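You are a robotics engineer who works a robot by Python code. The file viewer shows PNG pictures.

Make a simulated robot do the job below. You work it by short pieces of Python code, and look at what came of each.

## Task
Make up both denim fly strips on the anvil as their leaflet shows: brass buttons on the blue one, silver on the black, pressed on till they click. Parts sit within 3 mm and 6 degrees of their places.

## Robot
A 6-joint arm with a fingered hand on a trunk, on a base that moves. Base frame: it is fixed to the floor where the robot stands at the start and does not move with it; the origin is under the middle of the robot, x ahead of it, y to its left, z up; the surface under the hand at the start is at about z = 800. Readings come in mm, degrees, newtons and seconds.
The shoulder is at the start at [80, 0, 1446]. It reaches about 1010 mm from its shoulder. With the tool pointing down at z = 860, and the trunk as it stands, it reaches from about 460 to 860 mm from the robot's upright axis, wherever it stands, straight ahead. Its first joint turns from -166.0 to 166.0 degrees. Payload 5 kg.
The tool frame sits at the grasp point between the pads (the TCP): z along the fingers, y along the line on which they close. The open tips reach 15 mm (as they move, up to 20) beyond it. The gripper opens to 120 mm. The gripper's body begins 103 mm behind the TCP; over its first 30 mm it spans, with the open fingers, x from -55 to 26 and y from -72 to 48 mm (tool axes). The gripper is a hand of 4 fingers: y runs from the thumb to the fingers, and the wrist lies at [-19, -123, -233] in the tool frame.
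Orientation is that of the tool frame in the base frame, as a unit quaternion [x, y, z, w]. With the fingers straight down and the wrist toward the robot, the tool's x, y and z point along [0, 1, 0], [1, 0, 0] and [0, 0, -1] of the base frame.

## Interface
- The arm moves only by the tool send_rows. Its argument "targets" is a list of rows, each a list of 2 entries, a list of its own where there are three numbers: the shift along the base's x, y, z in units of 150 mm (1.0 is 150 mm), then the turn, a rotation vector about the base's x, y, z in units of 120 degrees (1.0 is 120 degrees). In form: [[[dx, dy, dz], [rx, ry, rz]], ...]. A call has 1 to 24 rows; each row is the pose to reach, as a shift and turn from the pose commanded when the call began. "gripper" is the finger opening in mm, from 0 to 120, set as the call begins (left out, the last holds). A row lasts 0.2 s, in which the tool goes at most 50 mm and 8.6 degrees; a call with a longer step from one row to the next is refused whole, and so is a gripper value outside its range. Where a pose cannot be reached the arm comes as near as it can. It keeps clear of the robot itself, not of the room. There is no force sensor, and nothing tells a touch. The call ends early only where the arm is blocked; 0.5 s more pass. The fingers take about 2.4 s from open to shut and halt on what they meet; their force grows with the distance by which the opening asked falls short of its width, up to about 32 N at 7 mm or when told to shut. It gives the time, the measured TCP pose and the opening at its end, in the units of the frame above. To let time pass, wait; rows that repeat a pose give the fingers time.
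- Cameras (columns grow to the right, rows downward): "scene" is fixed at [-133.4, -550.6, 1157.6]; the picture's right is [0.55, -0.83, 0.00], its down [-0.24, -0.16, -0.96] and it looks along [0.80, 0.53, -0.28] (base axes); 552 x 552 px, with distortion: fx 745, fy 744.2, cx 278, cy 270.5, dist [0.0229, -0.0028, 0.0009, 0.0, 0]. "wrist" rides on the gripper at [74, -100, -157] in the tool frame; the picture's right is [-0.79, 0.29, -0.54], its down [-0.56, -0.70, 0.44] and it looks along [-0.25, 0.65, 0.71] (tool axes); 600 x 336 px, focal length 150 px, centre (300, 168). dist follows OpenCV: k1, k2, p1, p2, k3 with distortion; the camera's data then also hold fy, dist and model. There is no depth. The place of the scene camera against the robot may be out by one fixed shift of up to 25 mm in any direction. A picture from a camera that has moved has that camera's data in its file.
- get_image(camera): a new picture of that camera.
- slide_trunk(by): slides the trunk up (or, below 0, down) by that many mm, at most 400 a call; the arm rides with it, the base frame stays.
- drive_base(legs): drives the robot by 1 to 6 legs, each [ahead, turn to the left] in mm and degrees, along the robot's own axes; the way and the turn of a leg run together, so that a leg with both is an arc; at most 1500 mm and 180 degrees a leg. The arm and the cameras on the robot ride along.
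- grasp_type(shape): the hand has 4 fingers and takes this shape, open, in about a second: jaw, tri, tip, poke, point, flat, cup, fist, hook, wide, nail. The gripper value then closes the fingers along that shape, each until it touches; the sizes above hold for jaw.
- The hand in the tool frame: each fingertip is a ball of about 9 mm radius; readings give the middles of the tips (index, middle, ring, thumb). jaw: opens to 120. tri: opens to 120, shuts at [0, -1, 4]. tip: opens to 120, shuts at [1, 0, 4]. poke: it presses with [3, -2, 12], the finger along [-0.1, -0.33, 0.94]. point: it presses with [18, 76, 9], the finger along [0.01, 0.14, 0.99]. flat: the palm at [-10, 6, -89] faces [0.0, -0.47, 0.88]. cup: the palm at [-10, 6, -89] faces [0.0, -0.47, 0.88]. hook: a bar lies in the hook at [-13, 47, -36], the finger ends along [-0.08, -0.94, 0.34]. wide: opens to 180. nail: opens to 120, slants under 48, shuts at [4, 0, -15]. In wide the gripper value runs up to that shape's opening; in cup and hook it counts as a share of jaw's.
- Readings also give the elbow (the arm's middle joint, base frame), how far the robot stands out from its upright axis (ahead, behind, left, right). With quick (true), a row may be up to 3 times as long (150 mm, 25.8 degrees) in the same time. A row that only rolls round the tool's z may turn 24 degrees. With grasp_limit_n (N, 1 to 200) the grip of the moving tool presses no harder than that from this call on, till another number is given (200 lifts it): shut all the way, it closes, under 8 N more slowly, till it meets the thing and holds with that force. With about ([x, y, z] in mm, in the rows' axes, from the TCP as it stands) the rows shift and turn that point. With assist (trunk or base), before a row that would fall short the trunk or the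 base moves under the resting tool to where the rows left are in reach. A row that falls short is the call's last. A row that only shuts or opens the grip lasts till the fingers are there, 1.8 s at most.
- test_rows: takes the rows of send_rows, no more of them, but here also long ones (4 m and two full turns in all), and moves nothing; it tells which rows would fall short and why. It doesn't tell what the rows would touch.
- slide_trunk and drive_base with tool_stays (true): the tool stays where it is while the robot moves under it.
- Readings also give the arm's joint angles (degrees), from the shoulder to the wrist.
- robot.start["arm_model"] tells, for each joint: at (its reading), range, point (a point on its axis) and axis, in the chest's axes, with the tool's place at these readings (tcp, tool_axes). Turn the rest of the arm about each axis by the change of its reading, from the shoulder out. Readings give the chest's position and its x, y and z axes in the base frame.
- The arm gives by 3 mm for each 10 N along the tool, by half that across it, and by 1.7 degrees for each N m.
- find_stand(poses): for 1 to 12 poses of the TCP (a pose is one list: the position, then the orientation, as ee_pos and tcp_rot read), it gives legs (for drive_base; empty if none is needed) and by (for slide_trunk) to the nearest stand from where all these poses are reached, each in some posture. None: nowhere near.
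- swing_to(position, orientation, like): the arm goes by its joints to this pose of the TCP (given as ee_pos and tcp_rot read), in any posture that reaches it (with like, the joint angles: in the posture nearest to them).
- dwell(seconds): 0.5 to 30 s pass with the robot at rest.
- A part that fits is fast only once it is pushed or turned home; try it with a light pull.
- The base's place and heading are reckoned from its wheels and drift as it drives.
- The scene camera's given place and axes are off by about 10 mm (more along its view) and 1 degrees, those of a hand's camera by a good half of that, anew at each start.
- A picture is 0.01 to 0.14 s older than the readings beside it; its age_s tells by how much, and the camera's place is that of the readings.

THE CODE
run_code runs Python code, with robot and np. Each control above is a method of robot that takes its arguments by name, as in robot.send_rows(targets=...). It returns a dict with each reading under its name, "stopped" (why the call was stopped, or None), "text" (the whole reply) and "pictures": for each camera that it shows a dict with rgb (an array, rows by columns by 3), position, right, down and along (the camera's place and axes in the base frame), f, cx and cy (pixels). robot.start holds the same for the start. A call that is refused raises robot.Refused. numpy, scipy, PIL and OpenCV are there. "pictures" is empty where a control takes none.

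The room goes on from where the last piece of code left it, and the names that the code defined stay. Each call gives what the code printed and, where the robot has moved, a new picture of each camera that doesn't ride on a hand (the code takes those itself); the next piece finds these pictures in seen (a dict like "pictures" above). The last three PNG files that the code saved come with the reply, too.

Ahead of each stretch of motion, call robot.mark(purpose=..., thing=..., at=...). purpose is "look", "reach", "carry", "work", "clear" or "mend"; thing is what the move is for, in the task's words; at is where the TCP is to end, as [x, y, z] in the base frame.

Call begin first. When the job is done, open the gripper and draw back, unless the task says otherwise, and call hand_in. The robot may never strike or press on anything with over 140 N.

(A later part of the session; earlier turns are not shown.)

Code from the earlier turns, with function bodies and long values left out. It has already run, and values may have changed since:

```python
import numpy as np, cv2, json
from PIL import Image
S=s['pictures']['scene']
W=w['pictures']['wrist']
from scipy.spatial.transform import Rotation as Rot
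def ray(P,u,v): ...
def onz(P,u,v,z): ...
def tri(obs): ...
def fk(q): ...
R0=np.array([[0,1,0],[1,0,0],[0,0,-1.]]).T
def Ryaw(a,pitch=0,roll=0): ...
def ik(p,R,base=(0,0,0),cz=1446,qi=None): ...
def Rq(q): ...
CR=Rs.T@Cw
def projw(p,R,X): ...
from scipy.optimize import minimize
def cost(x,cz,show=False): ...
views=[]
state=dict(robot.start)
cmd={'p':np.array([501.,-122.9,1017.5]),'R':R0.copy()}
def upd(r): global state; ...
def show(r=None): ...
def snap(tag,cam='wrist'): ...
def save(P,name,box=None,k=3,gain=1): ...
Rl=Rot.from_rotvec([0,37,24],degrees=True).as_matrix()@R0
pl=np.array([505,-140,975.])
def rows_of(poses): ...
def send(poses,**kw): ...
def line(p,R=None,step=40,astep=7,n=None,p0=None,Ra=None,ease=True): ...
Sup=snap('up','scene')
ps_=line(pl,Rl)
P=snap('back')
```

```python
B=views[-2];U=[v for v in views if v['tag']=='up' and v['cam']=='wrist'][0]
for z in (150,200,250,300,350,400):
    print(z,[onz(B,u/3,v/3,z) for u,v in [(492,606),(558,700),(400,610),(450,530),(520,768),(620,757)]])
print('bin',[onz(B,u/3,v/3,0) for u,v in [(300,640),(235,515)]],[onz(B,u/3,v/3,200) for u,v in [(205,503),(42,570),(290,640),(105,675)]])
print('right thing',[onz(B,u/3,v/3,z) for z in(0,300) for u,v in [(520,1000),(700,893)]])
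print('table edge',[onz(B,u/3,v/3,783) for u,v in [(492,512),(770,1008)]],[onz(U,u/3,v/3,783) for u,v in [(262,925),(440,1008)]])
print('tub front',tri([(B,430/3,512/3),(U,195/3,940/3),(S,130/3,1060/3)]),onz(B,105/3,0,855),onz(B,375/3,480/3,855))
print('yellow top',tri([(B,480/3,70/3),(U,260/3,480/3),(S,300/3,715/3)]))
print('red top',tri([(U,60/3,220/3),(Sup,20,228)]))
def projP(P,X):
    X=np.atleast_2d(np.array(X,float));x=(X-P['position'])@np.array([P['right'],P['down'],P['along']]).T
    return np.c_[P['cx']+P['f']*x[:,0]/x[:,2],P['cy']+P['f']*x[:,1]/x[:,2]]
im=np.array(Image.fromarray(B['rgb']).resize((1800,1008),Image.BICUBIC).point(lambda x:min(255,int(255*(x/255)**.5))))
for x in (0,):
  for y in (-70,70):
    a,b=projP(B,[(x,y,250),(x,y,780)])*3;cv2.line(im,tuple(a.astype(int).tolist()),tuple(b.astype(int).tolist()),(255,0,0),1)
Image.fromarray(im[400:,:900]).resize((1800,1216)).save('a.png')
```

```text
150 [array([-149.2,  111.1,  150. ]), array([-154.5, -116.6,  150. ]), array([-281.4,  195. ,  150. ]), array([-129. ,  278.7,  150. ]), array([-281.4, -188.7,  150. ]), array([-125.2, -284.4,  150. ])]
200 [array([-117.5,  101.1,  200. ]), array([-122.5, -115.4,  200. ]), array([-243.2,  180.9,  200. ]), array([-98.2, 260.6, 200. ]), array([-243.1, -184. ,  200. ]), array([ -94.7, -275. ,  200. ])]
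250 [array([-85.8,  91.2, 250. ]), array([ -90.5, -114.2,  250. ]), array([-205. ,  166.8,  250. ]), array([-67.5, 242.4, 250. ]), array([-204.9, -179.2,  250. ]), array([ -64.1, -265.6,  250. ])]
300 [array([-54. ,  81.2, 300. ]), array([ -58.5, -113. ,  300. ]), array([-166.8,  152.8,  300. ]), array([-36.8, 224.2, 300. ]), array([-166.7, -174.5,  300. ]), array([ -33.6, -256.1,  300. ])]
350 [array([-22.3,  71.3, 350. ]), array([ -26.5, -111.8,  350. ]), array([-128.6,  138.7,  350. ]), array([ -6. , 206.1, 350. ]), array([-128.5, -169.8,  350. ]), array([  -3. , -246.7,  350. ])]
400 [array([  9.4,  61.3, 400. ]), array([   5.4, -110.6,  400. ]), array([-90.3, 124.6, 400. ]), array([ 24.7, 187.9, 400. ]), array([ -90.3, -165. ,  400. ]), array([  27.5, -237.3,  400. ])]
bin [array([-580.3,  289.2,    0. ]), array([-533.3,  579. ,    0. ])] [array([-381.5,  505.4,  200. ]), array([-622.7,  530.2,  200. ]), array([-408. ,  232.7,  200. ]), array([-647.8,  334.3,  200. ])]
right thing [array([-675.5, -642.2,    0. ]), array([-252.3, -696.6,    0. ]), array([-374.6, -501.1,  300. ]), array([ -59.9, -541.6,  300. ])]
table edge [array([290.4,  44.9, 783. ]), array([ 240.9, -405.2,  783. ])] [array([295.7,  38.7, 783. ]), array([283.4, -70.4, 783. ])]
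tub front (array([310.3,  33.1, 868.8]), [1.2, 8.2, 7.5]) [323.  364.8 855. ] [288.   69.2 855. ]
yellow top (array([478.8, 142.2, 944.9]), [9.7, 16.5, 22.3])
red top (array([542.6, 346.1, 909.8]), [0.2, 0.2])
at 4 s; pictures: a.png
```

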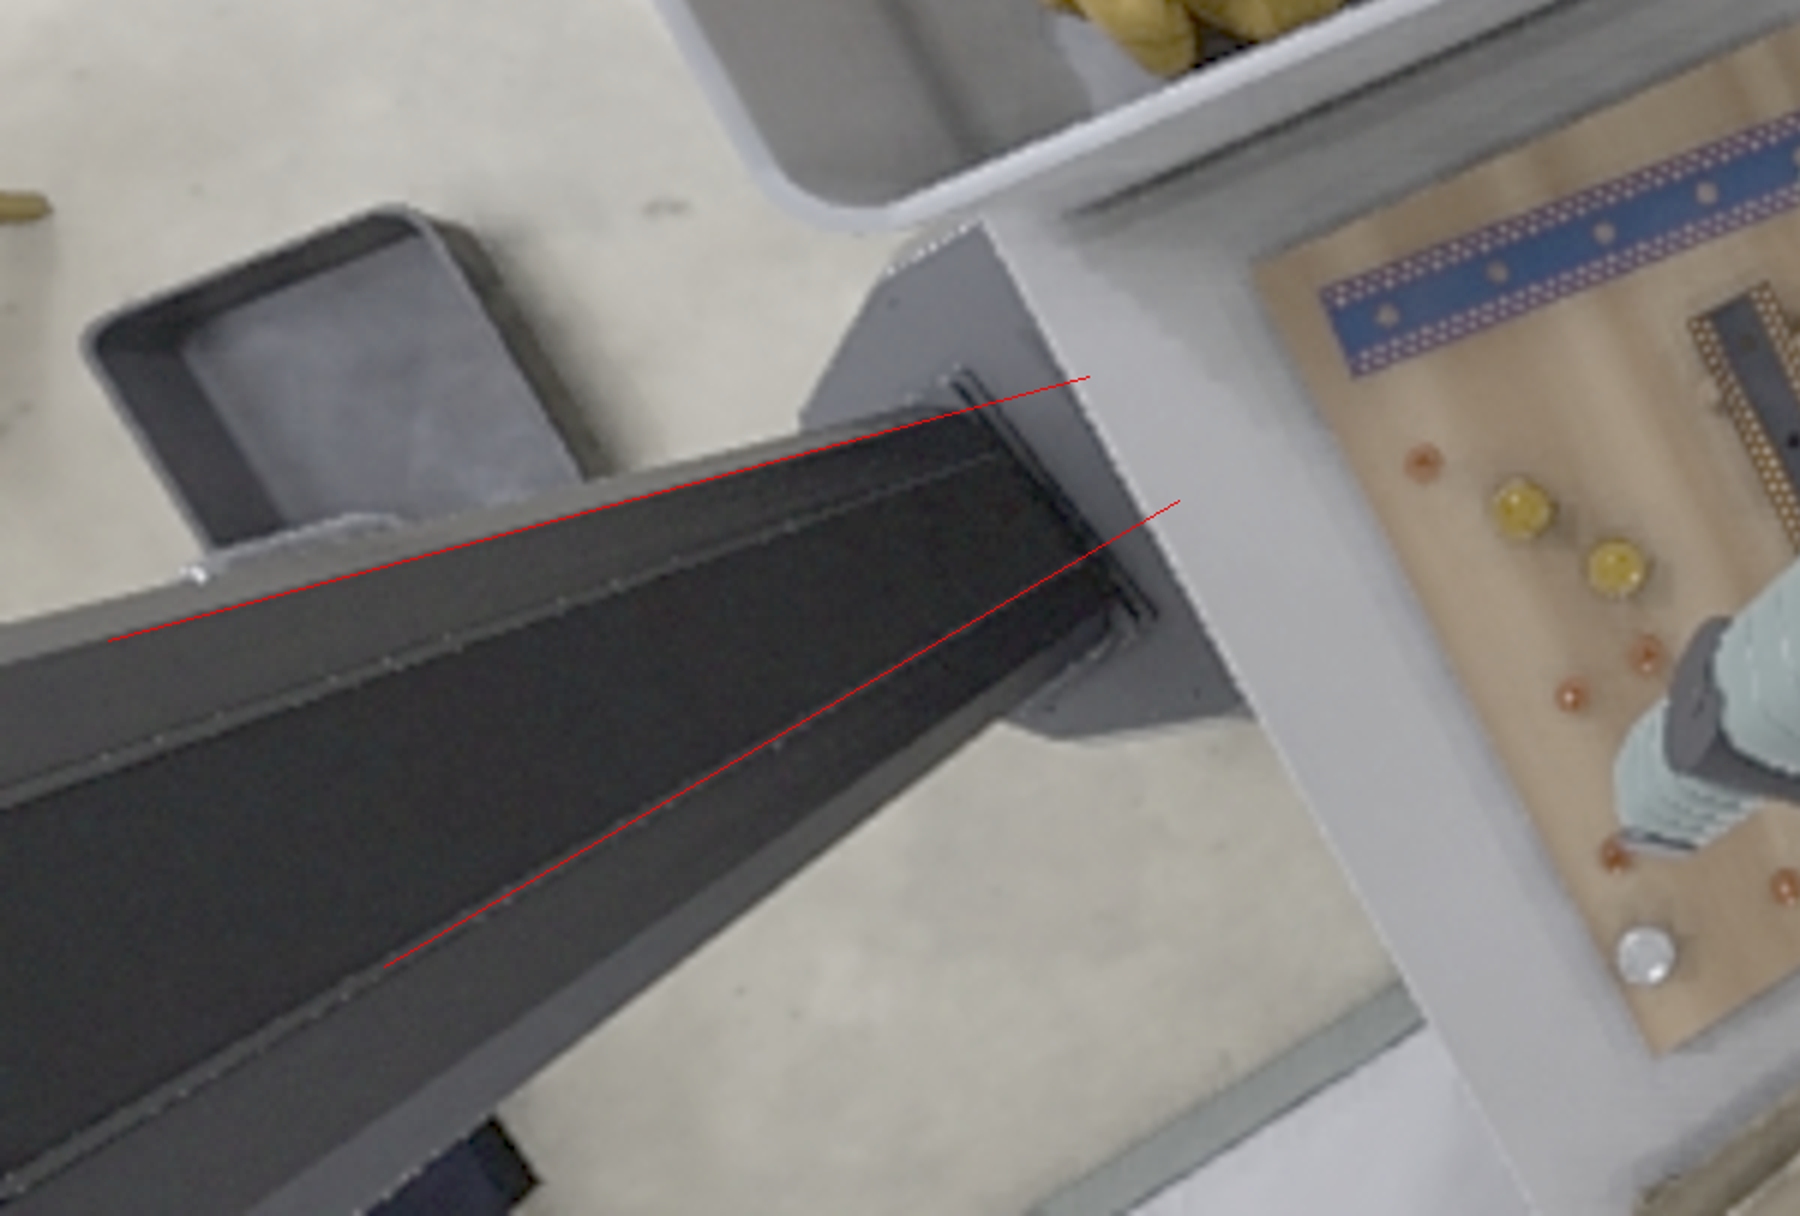

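```python
for v in views:
    if v['cam']=='wrist':
        R_=Rq(v['st']['tcp_rot']);C=np.array([v['right'],v['down'],v['along']]).T
        print(v['tag'],R_.T@(v['position']-v['st']['ee_pos']),np.round(Rot.from_matrix(R_.T@C@CR.T).as_rotvec(degrees=True),2).tolist(), fk(v['st']['joint angles'])[0][:3,3]+[0,0,v['st']['chest position'][2]],v['st']['ee_pos'])
for b,cz in [((270,200,-7),1446),((285,260,-7),1446),((285,260,-7),1490),((290,300,-7),1470)]:
    print('stand',b,cz)
    for p,y in [([989,431,800],-8),([989,431,800],15),([958,258,800],-8),([908,289,920],-8),([380,-125,800],-50),([380,-125,800],-10),([485,-88,800],-100),([545,-370,800],-50),([380,-350,800],-50),([530,-230,800],-10),([380,-125,900],-50),([690,0,920],-30)]:
        q,e,pts=ik(p,Ryaw(y),b,cz); print('  ',p,y,q,round(e,1),pts[3])
```

```text
start [  72.1  -99.2 -158.4] [-0.0, -0.0, -0.0] [ 501.3 -123.1 1017.6] [501.1, -122.3, 1016.3]
up [  72.8  -98.6 -156.5] [0.1, 0.07, -0.03] [ 501.  -122.9 1116.3] [500.7, -123.2, 1118.6]
back [  74.4  -99.9 -157.5] [-0.05, -0.13, 0.12] [ 506.1 -141.8  975.4] [505.8, -142.2, 976.0]
stand (270, 200, -7) 1446
   [989, 431, 800] -8 [-31.9  29.6   0.   53.7 -24.  -53.4  42.1] 0.0 [ 562.4  289.  1111.2]
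   [989, 431, 800] 15 [-26.9  27.9   0.   56.5  -4.  -47.6   6.6] 0.0 [ 560.7  266.7 1104.4]
   [958, 258, 800] -8 [-14.7  15.8   0.   75.4 -11.4 -55.7  19.1] 0.0 [ 496.1  210.2 1064.9]
   [908, 289, 920] -8 [-19.5  11.2   0.  102.  -12.4 -78.3  19.2] 0.0 [ 463.9  215.8 1054.3]
   [380, -125, 800] -50 [ 98.1 -19.5   0.  113.3  31.1 -73.1 -58.8] 0.0 [ 375.3  286.5 1049.4]
   [380, -125, 800] -10 [ 99.7  -7.6   0.  103.3  37.2 -98.6 -91.8] 0.0 [ 353.7  204.8 1037.4]
   [485, -88, 800] -100 [ 41.1 -24.6   0.  116.6 -30.3 -69.9  56.8] 0.0 [ 259.7  290.4 1059.8]
   [545, -370, 800] -50 [ 71.   15.9   0.   75.2  19.3 -58.9 -33.2] 0.0 [ 380.3   44.7 1065.2]
   [380, -350, 800] -50 [ 90.8  11.9   0.   80.8  28.6 -68.5 -52.7] 0.0 [ 332.7   69.8 1055.6]
   [530, -230, 800] -10 [ 75.3   5.9   0.   88.6  35.3 -83.1 -73.1] 0.0 [ 360.  111. 1045.]
   [380, -125, 900] -50 [ 98.1 -18.    0.  129.1  29.6 -88.1 -50. ] 0.0 [ 372.5  276.2 1046.9]
   [690, 0, 920] -30 [ 26.  -13.2   0.  128.9   1.8 -78.7  -2.7] 0.0 [ 302.8  220.5 1040.9]
stand (285, 260, -7) 1446
   [989, 431, 800] -8 [-26.7  22.7   0.   64.9 -19.8 -55.6  34.2] 0.0 [ 546.3  315.3 1085.6]
   [989, 431, 800] 15 [-21.3  22.1   0.   65.9   0.6 -51.   -0.9] 0.0 [ 547.4  296.9 1083.4]
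   [958, 258, 800] -8 [ -7.7  12.8   0.   79.5  -6.3 -55.8  10.5] 0.0 [ 492.5  251.8 1057.7]
   [908, 289, 920] -8 [-12.    8.    0.  106.3  -7.9 -78.1  12.1] 0.0 [ 459.2  258.6 1048.3]
   [380, -125, 800] -50 [ 97.9 -10.8   0.  106.3  30.7 -74.5 -57.7] 0.0 [ 374.1  287.1 1038.9]
   [380, -125, 800] -10 [ 99.2   1.1   0.   94.2  37.2 -98.  -91.7] 0.0 [ 351.2  205.5 1039.8]
   [485, -88, 800] -100 [ 53.1 -18.9   0.  112.8 -25.  -66.1  44.4] 0.0 [ 317.   332.7 1048.3]
   [545, -370, 800] -50 [ 73.8  25.3   0.   60.8  22.  -55.3 -38.5] 0.0 [ 397.6   43.8 1094.7]
   [380, -350, 800] -50 [ 91.6  21.6   0.   66.7  29.8 -65.  -55.8] 0.0 [ 336.6   66.4 1081.9]
   [530, -230, 800] -10 [ 78.1  14.4   0.   77.3  35.9 -82.5 -77. ] 0.0 [ 376.3  111.8 1061.5]
   [380, -125, 900] -50 [ 97.9  -8.9   0.  121.5  29.5 -89.3 -49. ] 0.0 [ 370.6  274.1 1037.8]
   [690, 0, 920] -30 [ 37.5  -9.4   0.  125.6   8.8 -80.1 -13.2] 0.0 [ 343.9  270.3 1038.1]
stand (285, 260, -7) 1490
   [989, 431, 800] -8 [-26.7  24.6   0.   54.3 -22.3 -47.4  38.2] 0.0 [ 557.5  319.3 1136.2]
   [989, 431, 800] 15 [-21.3  23.9   0.   55.5   0.6 -42.4  -1. ] 0.0 [ 558.5  299.8 1133.5]
   [958, 258, 800] -8 [ -7.7  13.8   0.   70.7  -7.  -48.1  11.7] 0.0 [ 499.   251.9 1103.9]
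   [908, 289, 920] -8 [-12.    6.5   0.  100.6  -8.2 -71.   13.1] 0.0 [ 448.7  257.7 1090. ]
   [380, -125, 800] -50 [ 97.9 -10.3   0.   98.4  32.  -68.2 -61.7] 0.0 [ 373.2  283.7 1082.6]
   [380, -125, 800] -10 [ 99.2   1.7   0.   86.2  36.8 -92.  -96.3] 0.0 [ 350.2  201.9 1084.2]
   [485, -88, 800] -100 [ 53.1 -18.2   0.  104.9 -26.6 -59.5  48. ] 0.0 [ 319.3  328.7 1091.2]
   [545, -370, 800] -50 [ 73.8  27.7   0.   49.3  25.  -46.9 -43.2] 0.0 [ 399.8   29.9 1147.5]
   [380, -350, 800] -50 [ 91.6  23.4   0.   56.4  32.3 -57.7 -60.8] 0.0 [ 334.9   55.5 1131.7]
   [530, -230, 800] -10 [ 78.1  15.5   0.   68.3  36.8 -76.1 -81.7] 0.0 [ 376.9  104.6 1108.1]
   [380, -125, 900] -50 [ 97.9 -10.3   0.  115.2  29.8 -82.7 -52.8] 0.0 [ 373.2  283.6 1082.5]
   [690, 0, 920] -30 [ 37.5 -11.2   0.  119.5   9.1 -72.4 -14.4] 0.0 [ 334.9  279.2 1083.2]
stand (290, 300, -7) 1470
   [989, 431, 800] -8 [-22.6  20.6   0.   64.2 -17.9 -51.5  30.7] 0.0 [ 542.1  338.6 1102.5]
   [989, 431, 800] 15 [-17.1  20.5   0.   64.3   4.  -48.   -6.6] 0.0 [ 545.6  321.7 1102.3]
   [958, 258, 800] -8 [ -2.8  12.6   0.   75.7  -2.9 -51.5   4.8] 0.0 [ 495.9  280.9 1081.3]
   [908, 289, 920] -8 [ -6.5   6.2   0.  104.4  -4.7 -73.9   7.3] 0.0 [ 451.9  289.6 1069.5]
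   [380, -125, 800] -50 [ 97.   -5.    0.   96.8  31.  -70.8 -58.9] 0.0 [ 368.6  287.4 1061.1]
   [380, -125, 800] -10 [ 98.4   7.1   0.   83.1  36.9 -93.4 -94.2] 0.0 [ 345.8  204.9 1070.8]
   [485, -88, 800] -100 [ 58.1 -13.9   0.  105.  -23.1 -61.4  40.7] 0.0 [ 343.8  345.2 1065.6]
   [545, -370, 800] -50 [ 75.   35.3   0.   39.3  26.6 -45.3 -45.9] 0.0 [ 406.7   26.  1160.2]
   [380, -350, 800] -50 [ 91.5  30.4   0.   48.1  32.6 -56.6 -61.4] 0.0 [ 334.    53.4 1138.6]
   [530, -230, 800] -10 [ 79.   21.5   0.   62.8  36.8 -77.  -82.2] 0.0 [ 382.2  105.7 1105.4]
   [380, -125, 900] -50 [ 97.   -4.1   0.  112.7  29.2 -85.4 -50.3] 0.0 [ 367.   281.1 1061.2]
   [690, 0, 920] -30 [ 43.2  -6.8   0.  118.9  12.3 -77.1 -19.2] 0.0 [ 363.   297.9 1061.2]
at 4 s; pictures: none, as the robot has not moved
```

```python
ph=np.array([470,-190,920.]);Rh=Ryaw(-45)
for b,cz in [((0,0,0),1546),((0,0,36),1546),((140,100,36),1546),((275,200,36),1546),((275,200,-10),1546),((275,200,-10),1446)]:
    q,e,pts=ik(ph,Rh,b,cz);print(b,q,round(e,1),pts[3])
robot.mark(purpose='reach',thing='tacks on the board',at=ph.tolist())
upd(robot.grasp_type(shape='nail'));print(state['fingertips'],state['width'])
send(line(ph,Rh),gripper=24);show();print(state['fingertips'])
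P=snap('hover0');save(P,'w.png',gain=1.3);Sx=snap('hover0','scene');save(Sx,'a.png',(200,130,420,350),6,1.3)
```

```text
(0, 0, 0) [ 22.   -9.6   0.  108.6 -15.  -65.   25.2] 0.0 [  52.5   11.1 1138.2]
(0, 0, 36) [ 64.3  -4.8   0.  104.  -11.1 -63.8  18.5] 0.0 [  68.4   45.  1137.1]
(140, 100, 36) [ 94.   -9.7   0.  108.7   8.8 -63.  -14.5] 0.0 [ 188.4  173.  1138.2]
(275, 200, 36) [121.3  -2.2   0.  101.2  24.3 -70.9 -42.6] 0.0 [ 341.5  223.7 1137.8]
(275, 200, -10) [ 77.  -10.8   0.  109.7  25.2 -71.4 -44.3] 0.0 [ 351.7  224.5 1138.9]
(275, 200, -10) [ 77.   -8.    0.  124.3  23.8 -87.2 -37. ] 0.0 [ 352.7  204.7 1037.5]
[[0.6, 67.9, 2.6], [-10.7, -3.3, -50.2], [-32.7, -8.6, -62.2], [-0.1, -69.5, 2.1]] 112.7
t 8.6 p [470.1, -190.2, 920.1] rv [  0.1   0.1 -45. ] w 23.7 q [22.1, -9.6, 0.0, 108.6, -14.8, -65.0, 25.0] elb [54.6, 13.4, 1137.7] cz [0.2, 0.6, 1545.7] base [-0.3, 2.5, 0.1] stop None
[[4.8, 22.4, -14.3], [-11.5, -4.0, -55.3], [-32.9, -8.0, -64.5], [2.8, -22.1, -15.6]]
at 9 s; pictures: scene, w.png, a.png
```

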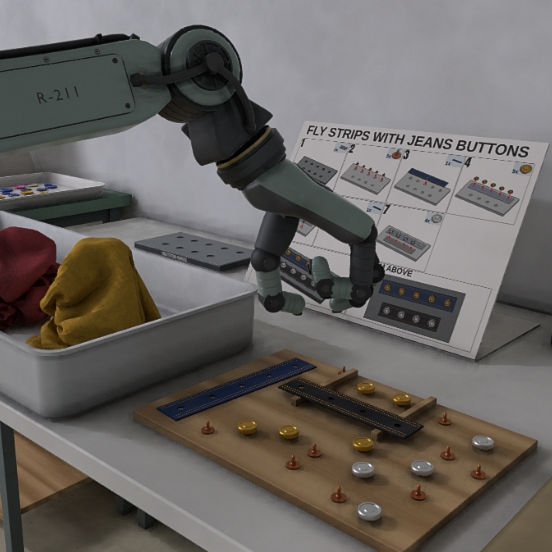

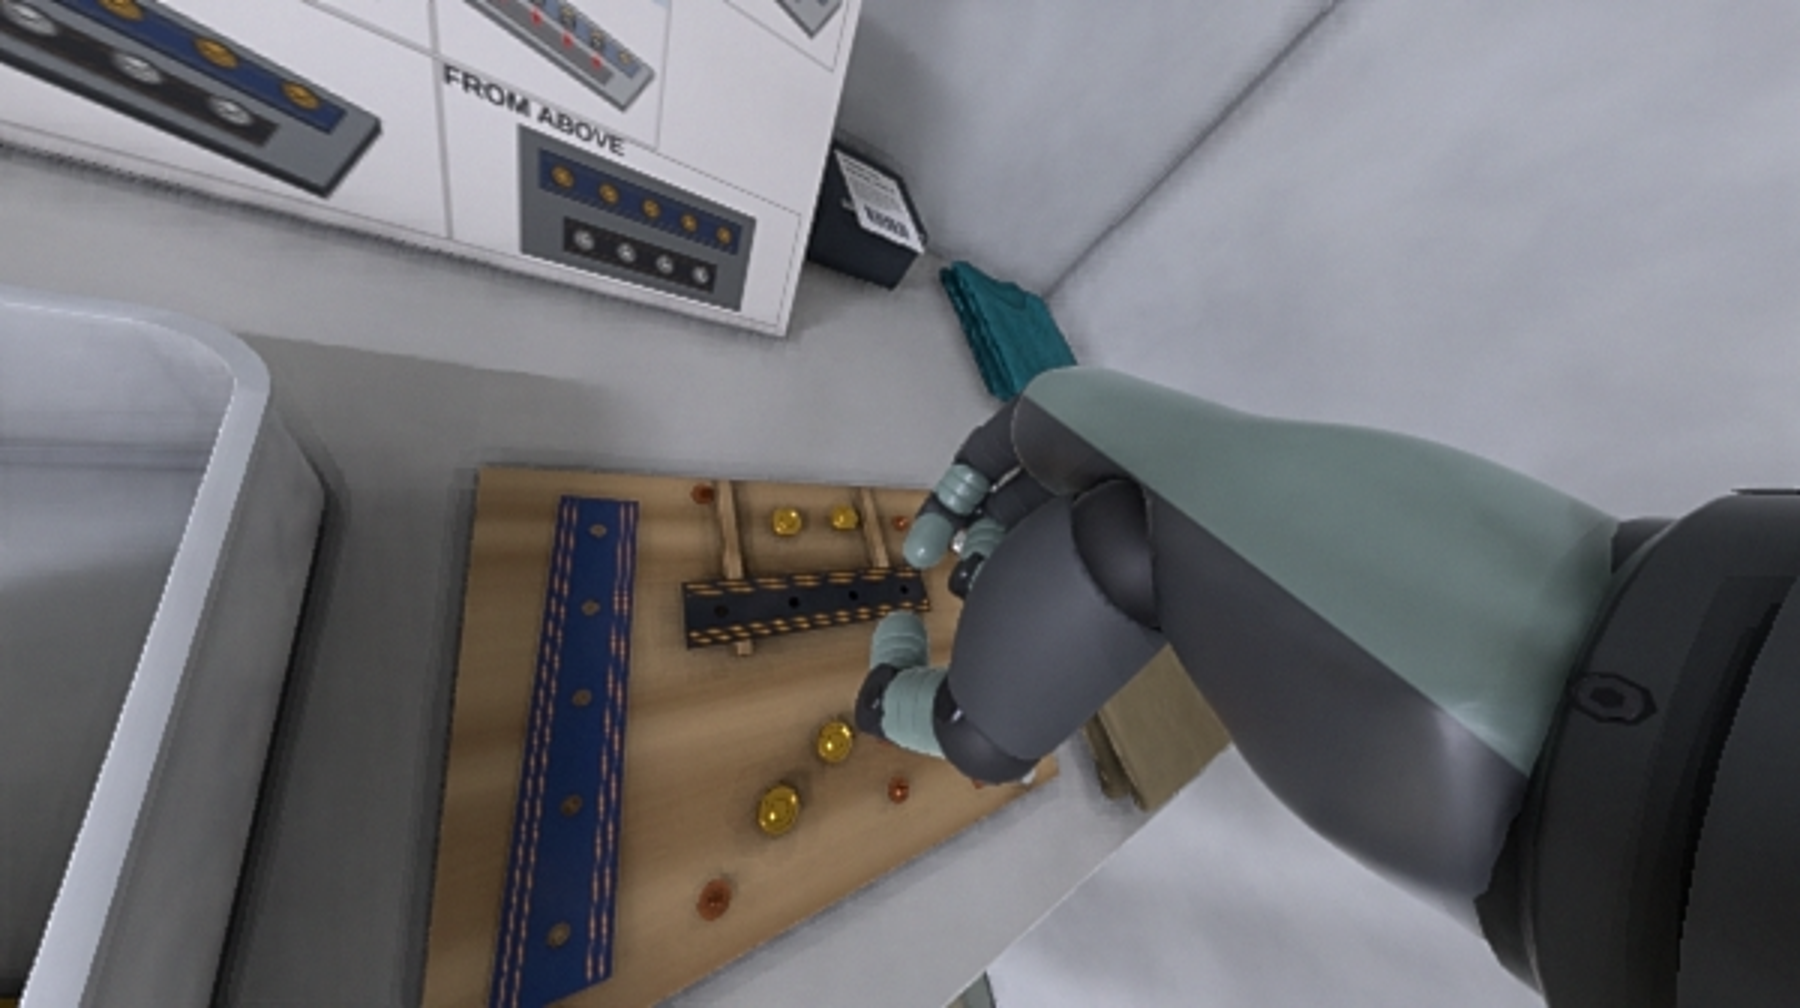

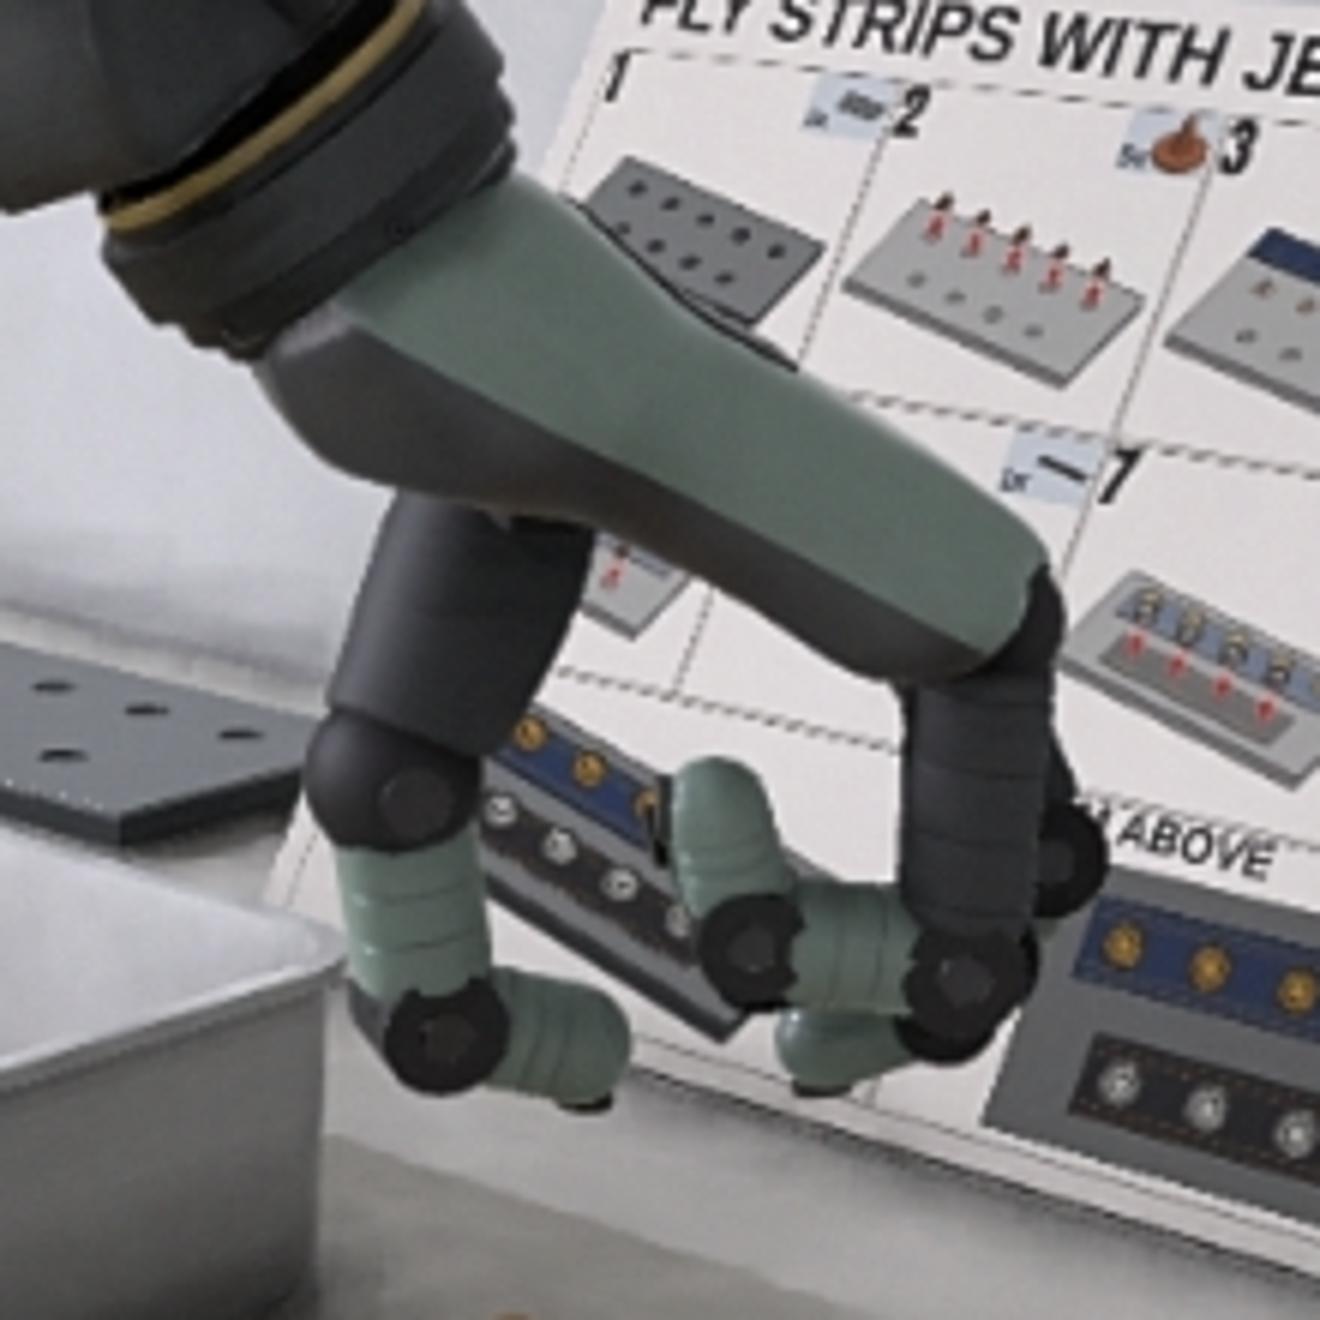

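```python
robot.mark(purpose='reach',thing='stand from which the board and the anvil are both in reach',at=ph.tolist())
upd(robot.drive_base(legs=[[0,36],[338,0],[0,-46]],tool_stays=True));show();print(state['text'])
```

```text
t 28.2 p [457.7, -194.4, 919.2] rv [ -0.1  -0.3 -46.9] w 23.7 q [74.9, -12.8, 0.0, 111.3, 25.3, -70.8, -44.4] elb [352.4, 224.7, 1140.5] cz [275.1, 191.0, 1545.5] base [279.5, 191.6, -13.9] stop None
time: 28.2
ee_pos: [457.7, -194.4, 919.2]
tcp_rot: [0.93, 0.367, 0.001, 0.002]
width: 23.7
shape: nail
fingertips: [[4.8, 22.4, -14.3], [-11.5, -4.0, -55.3], [-32.9, -8.0, -64.5], [2.8, -22.1, -15.6]]
joint angles: [74.9, -12.8, 0.0, 111.3, 25.3, -70.8, -44.4]
elbow: [352.4, 224.7, 1140.5]
trunk travel left (down, up): [-825.0, 15.0]
robot x, y, heading: [279.5, 191.6, -13.9]
stands out: [337.0, 296.0, 338.0, 400.0]
chest position: [275.1, 191.0, 1545.5]
chest axes: [[0.9706, -0.2408, 0.0], [0.2408, 0.9706, 0.0], [0.0, 0.0, 1.0]]
at 28 s; pictures: scene
```

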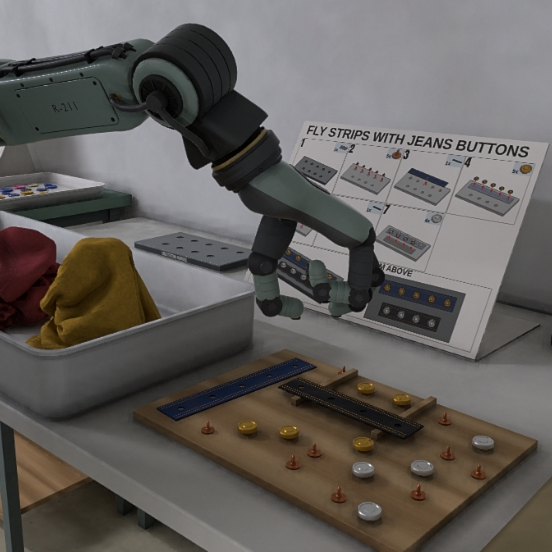

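```python
BASE=(275.3,191,-13.9)
for cz in(1446,1465,1480):
  for p,y in [([995,440,800],-8),([995,440,790],10),([545,-385,800],-55)]:
    q,e,pts=ik(p,Ryaw(y),BASE,cz); print(cz,p,y,q,round(e,1),pts[3])
P=snap('drv');snap('drv','scene')
upd(robot.slide_trunk(by=-85,tool_stays=True));show()
P=snap('stand');save(P,'w.png',gain=1.3);snap('stand','scene')
sc=[v for v in views if v['cam']=='scene']
Savg=np.mean([v['rgb'].astype(float) for v in sc],0)
save(Savg,'a.png',(325,455,435,530),14,1.4)
save(Savg,'b.png',(195,370,335,475),11,1.4)
```

```text
1446 [995, 440, 800] -8 [-41.1  32.7   0.   48.4 -26.  -52.4  46. ] 0.0 [ 577.4  287.2 1124.2]
1446 [995, 440, 790] 10 [-37.4  31.    0.   49.6 -11.5 -44.9  19. ] 0.0 [ 575.7  268.6 1117. ]
1446 [545, -385, 800] -55 [ 63.4  14.3   0.   77.4  15.6 -57.9 -26.5] 0.0 [ 383.4   37.  1061.2]
1465 [995, 440, 800] -8 [-41.1  34.1   0.   42.4 -27.6 -48.4  48.6] 0.0 [ 584.6  291.  1149.8]
1465 [995, 440, 790] 10 [-37.4  32.4   0.   43.6 -12.5 -40.5  20.4] 0.0 [ 583.3  271.9 1142.3]
1465 [545, -385, 800] -55 [ 63.4  14.7   0.   73.8  16.2 -54.6 -27.7] 0.0 [ 383.9   34.9 1081. ]
1480 [995, 440, 800] -8 [-41.1  35.8   0.   36.5 -29.5 -44.7  51.3] 0.0 [ 592.9  295.2 1172.7]
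1480 [995, 440, 790] 10 [-37.4  34.1   0.   37.9 -13.6 -36.6  21.8] 0.0 [ 591.8  275.6 1164.7]
1480 [545, -385, 800] -55 [ 63.4  15.    0.   70.7  16.8 -52.  -28.6] 0.0 [ 384.5   32.3 1097. ]
t 29.9 p [457.8, -194.3, 919.6] rv [ -0.2  -0.2 -46.9] w 23.7 q [74.9, -10.9, 0.0, 124.1, 23.9, -84.1, -38.1] elb [352.9, 211.3, 1055.8] cz [276.5, 189.9, 1462.1] base [279.5, 191.6, -13.9] stop None
at 30 s; pictures: scene, w.png, a.png, b.png
```

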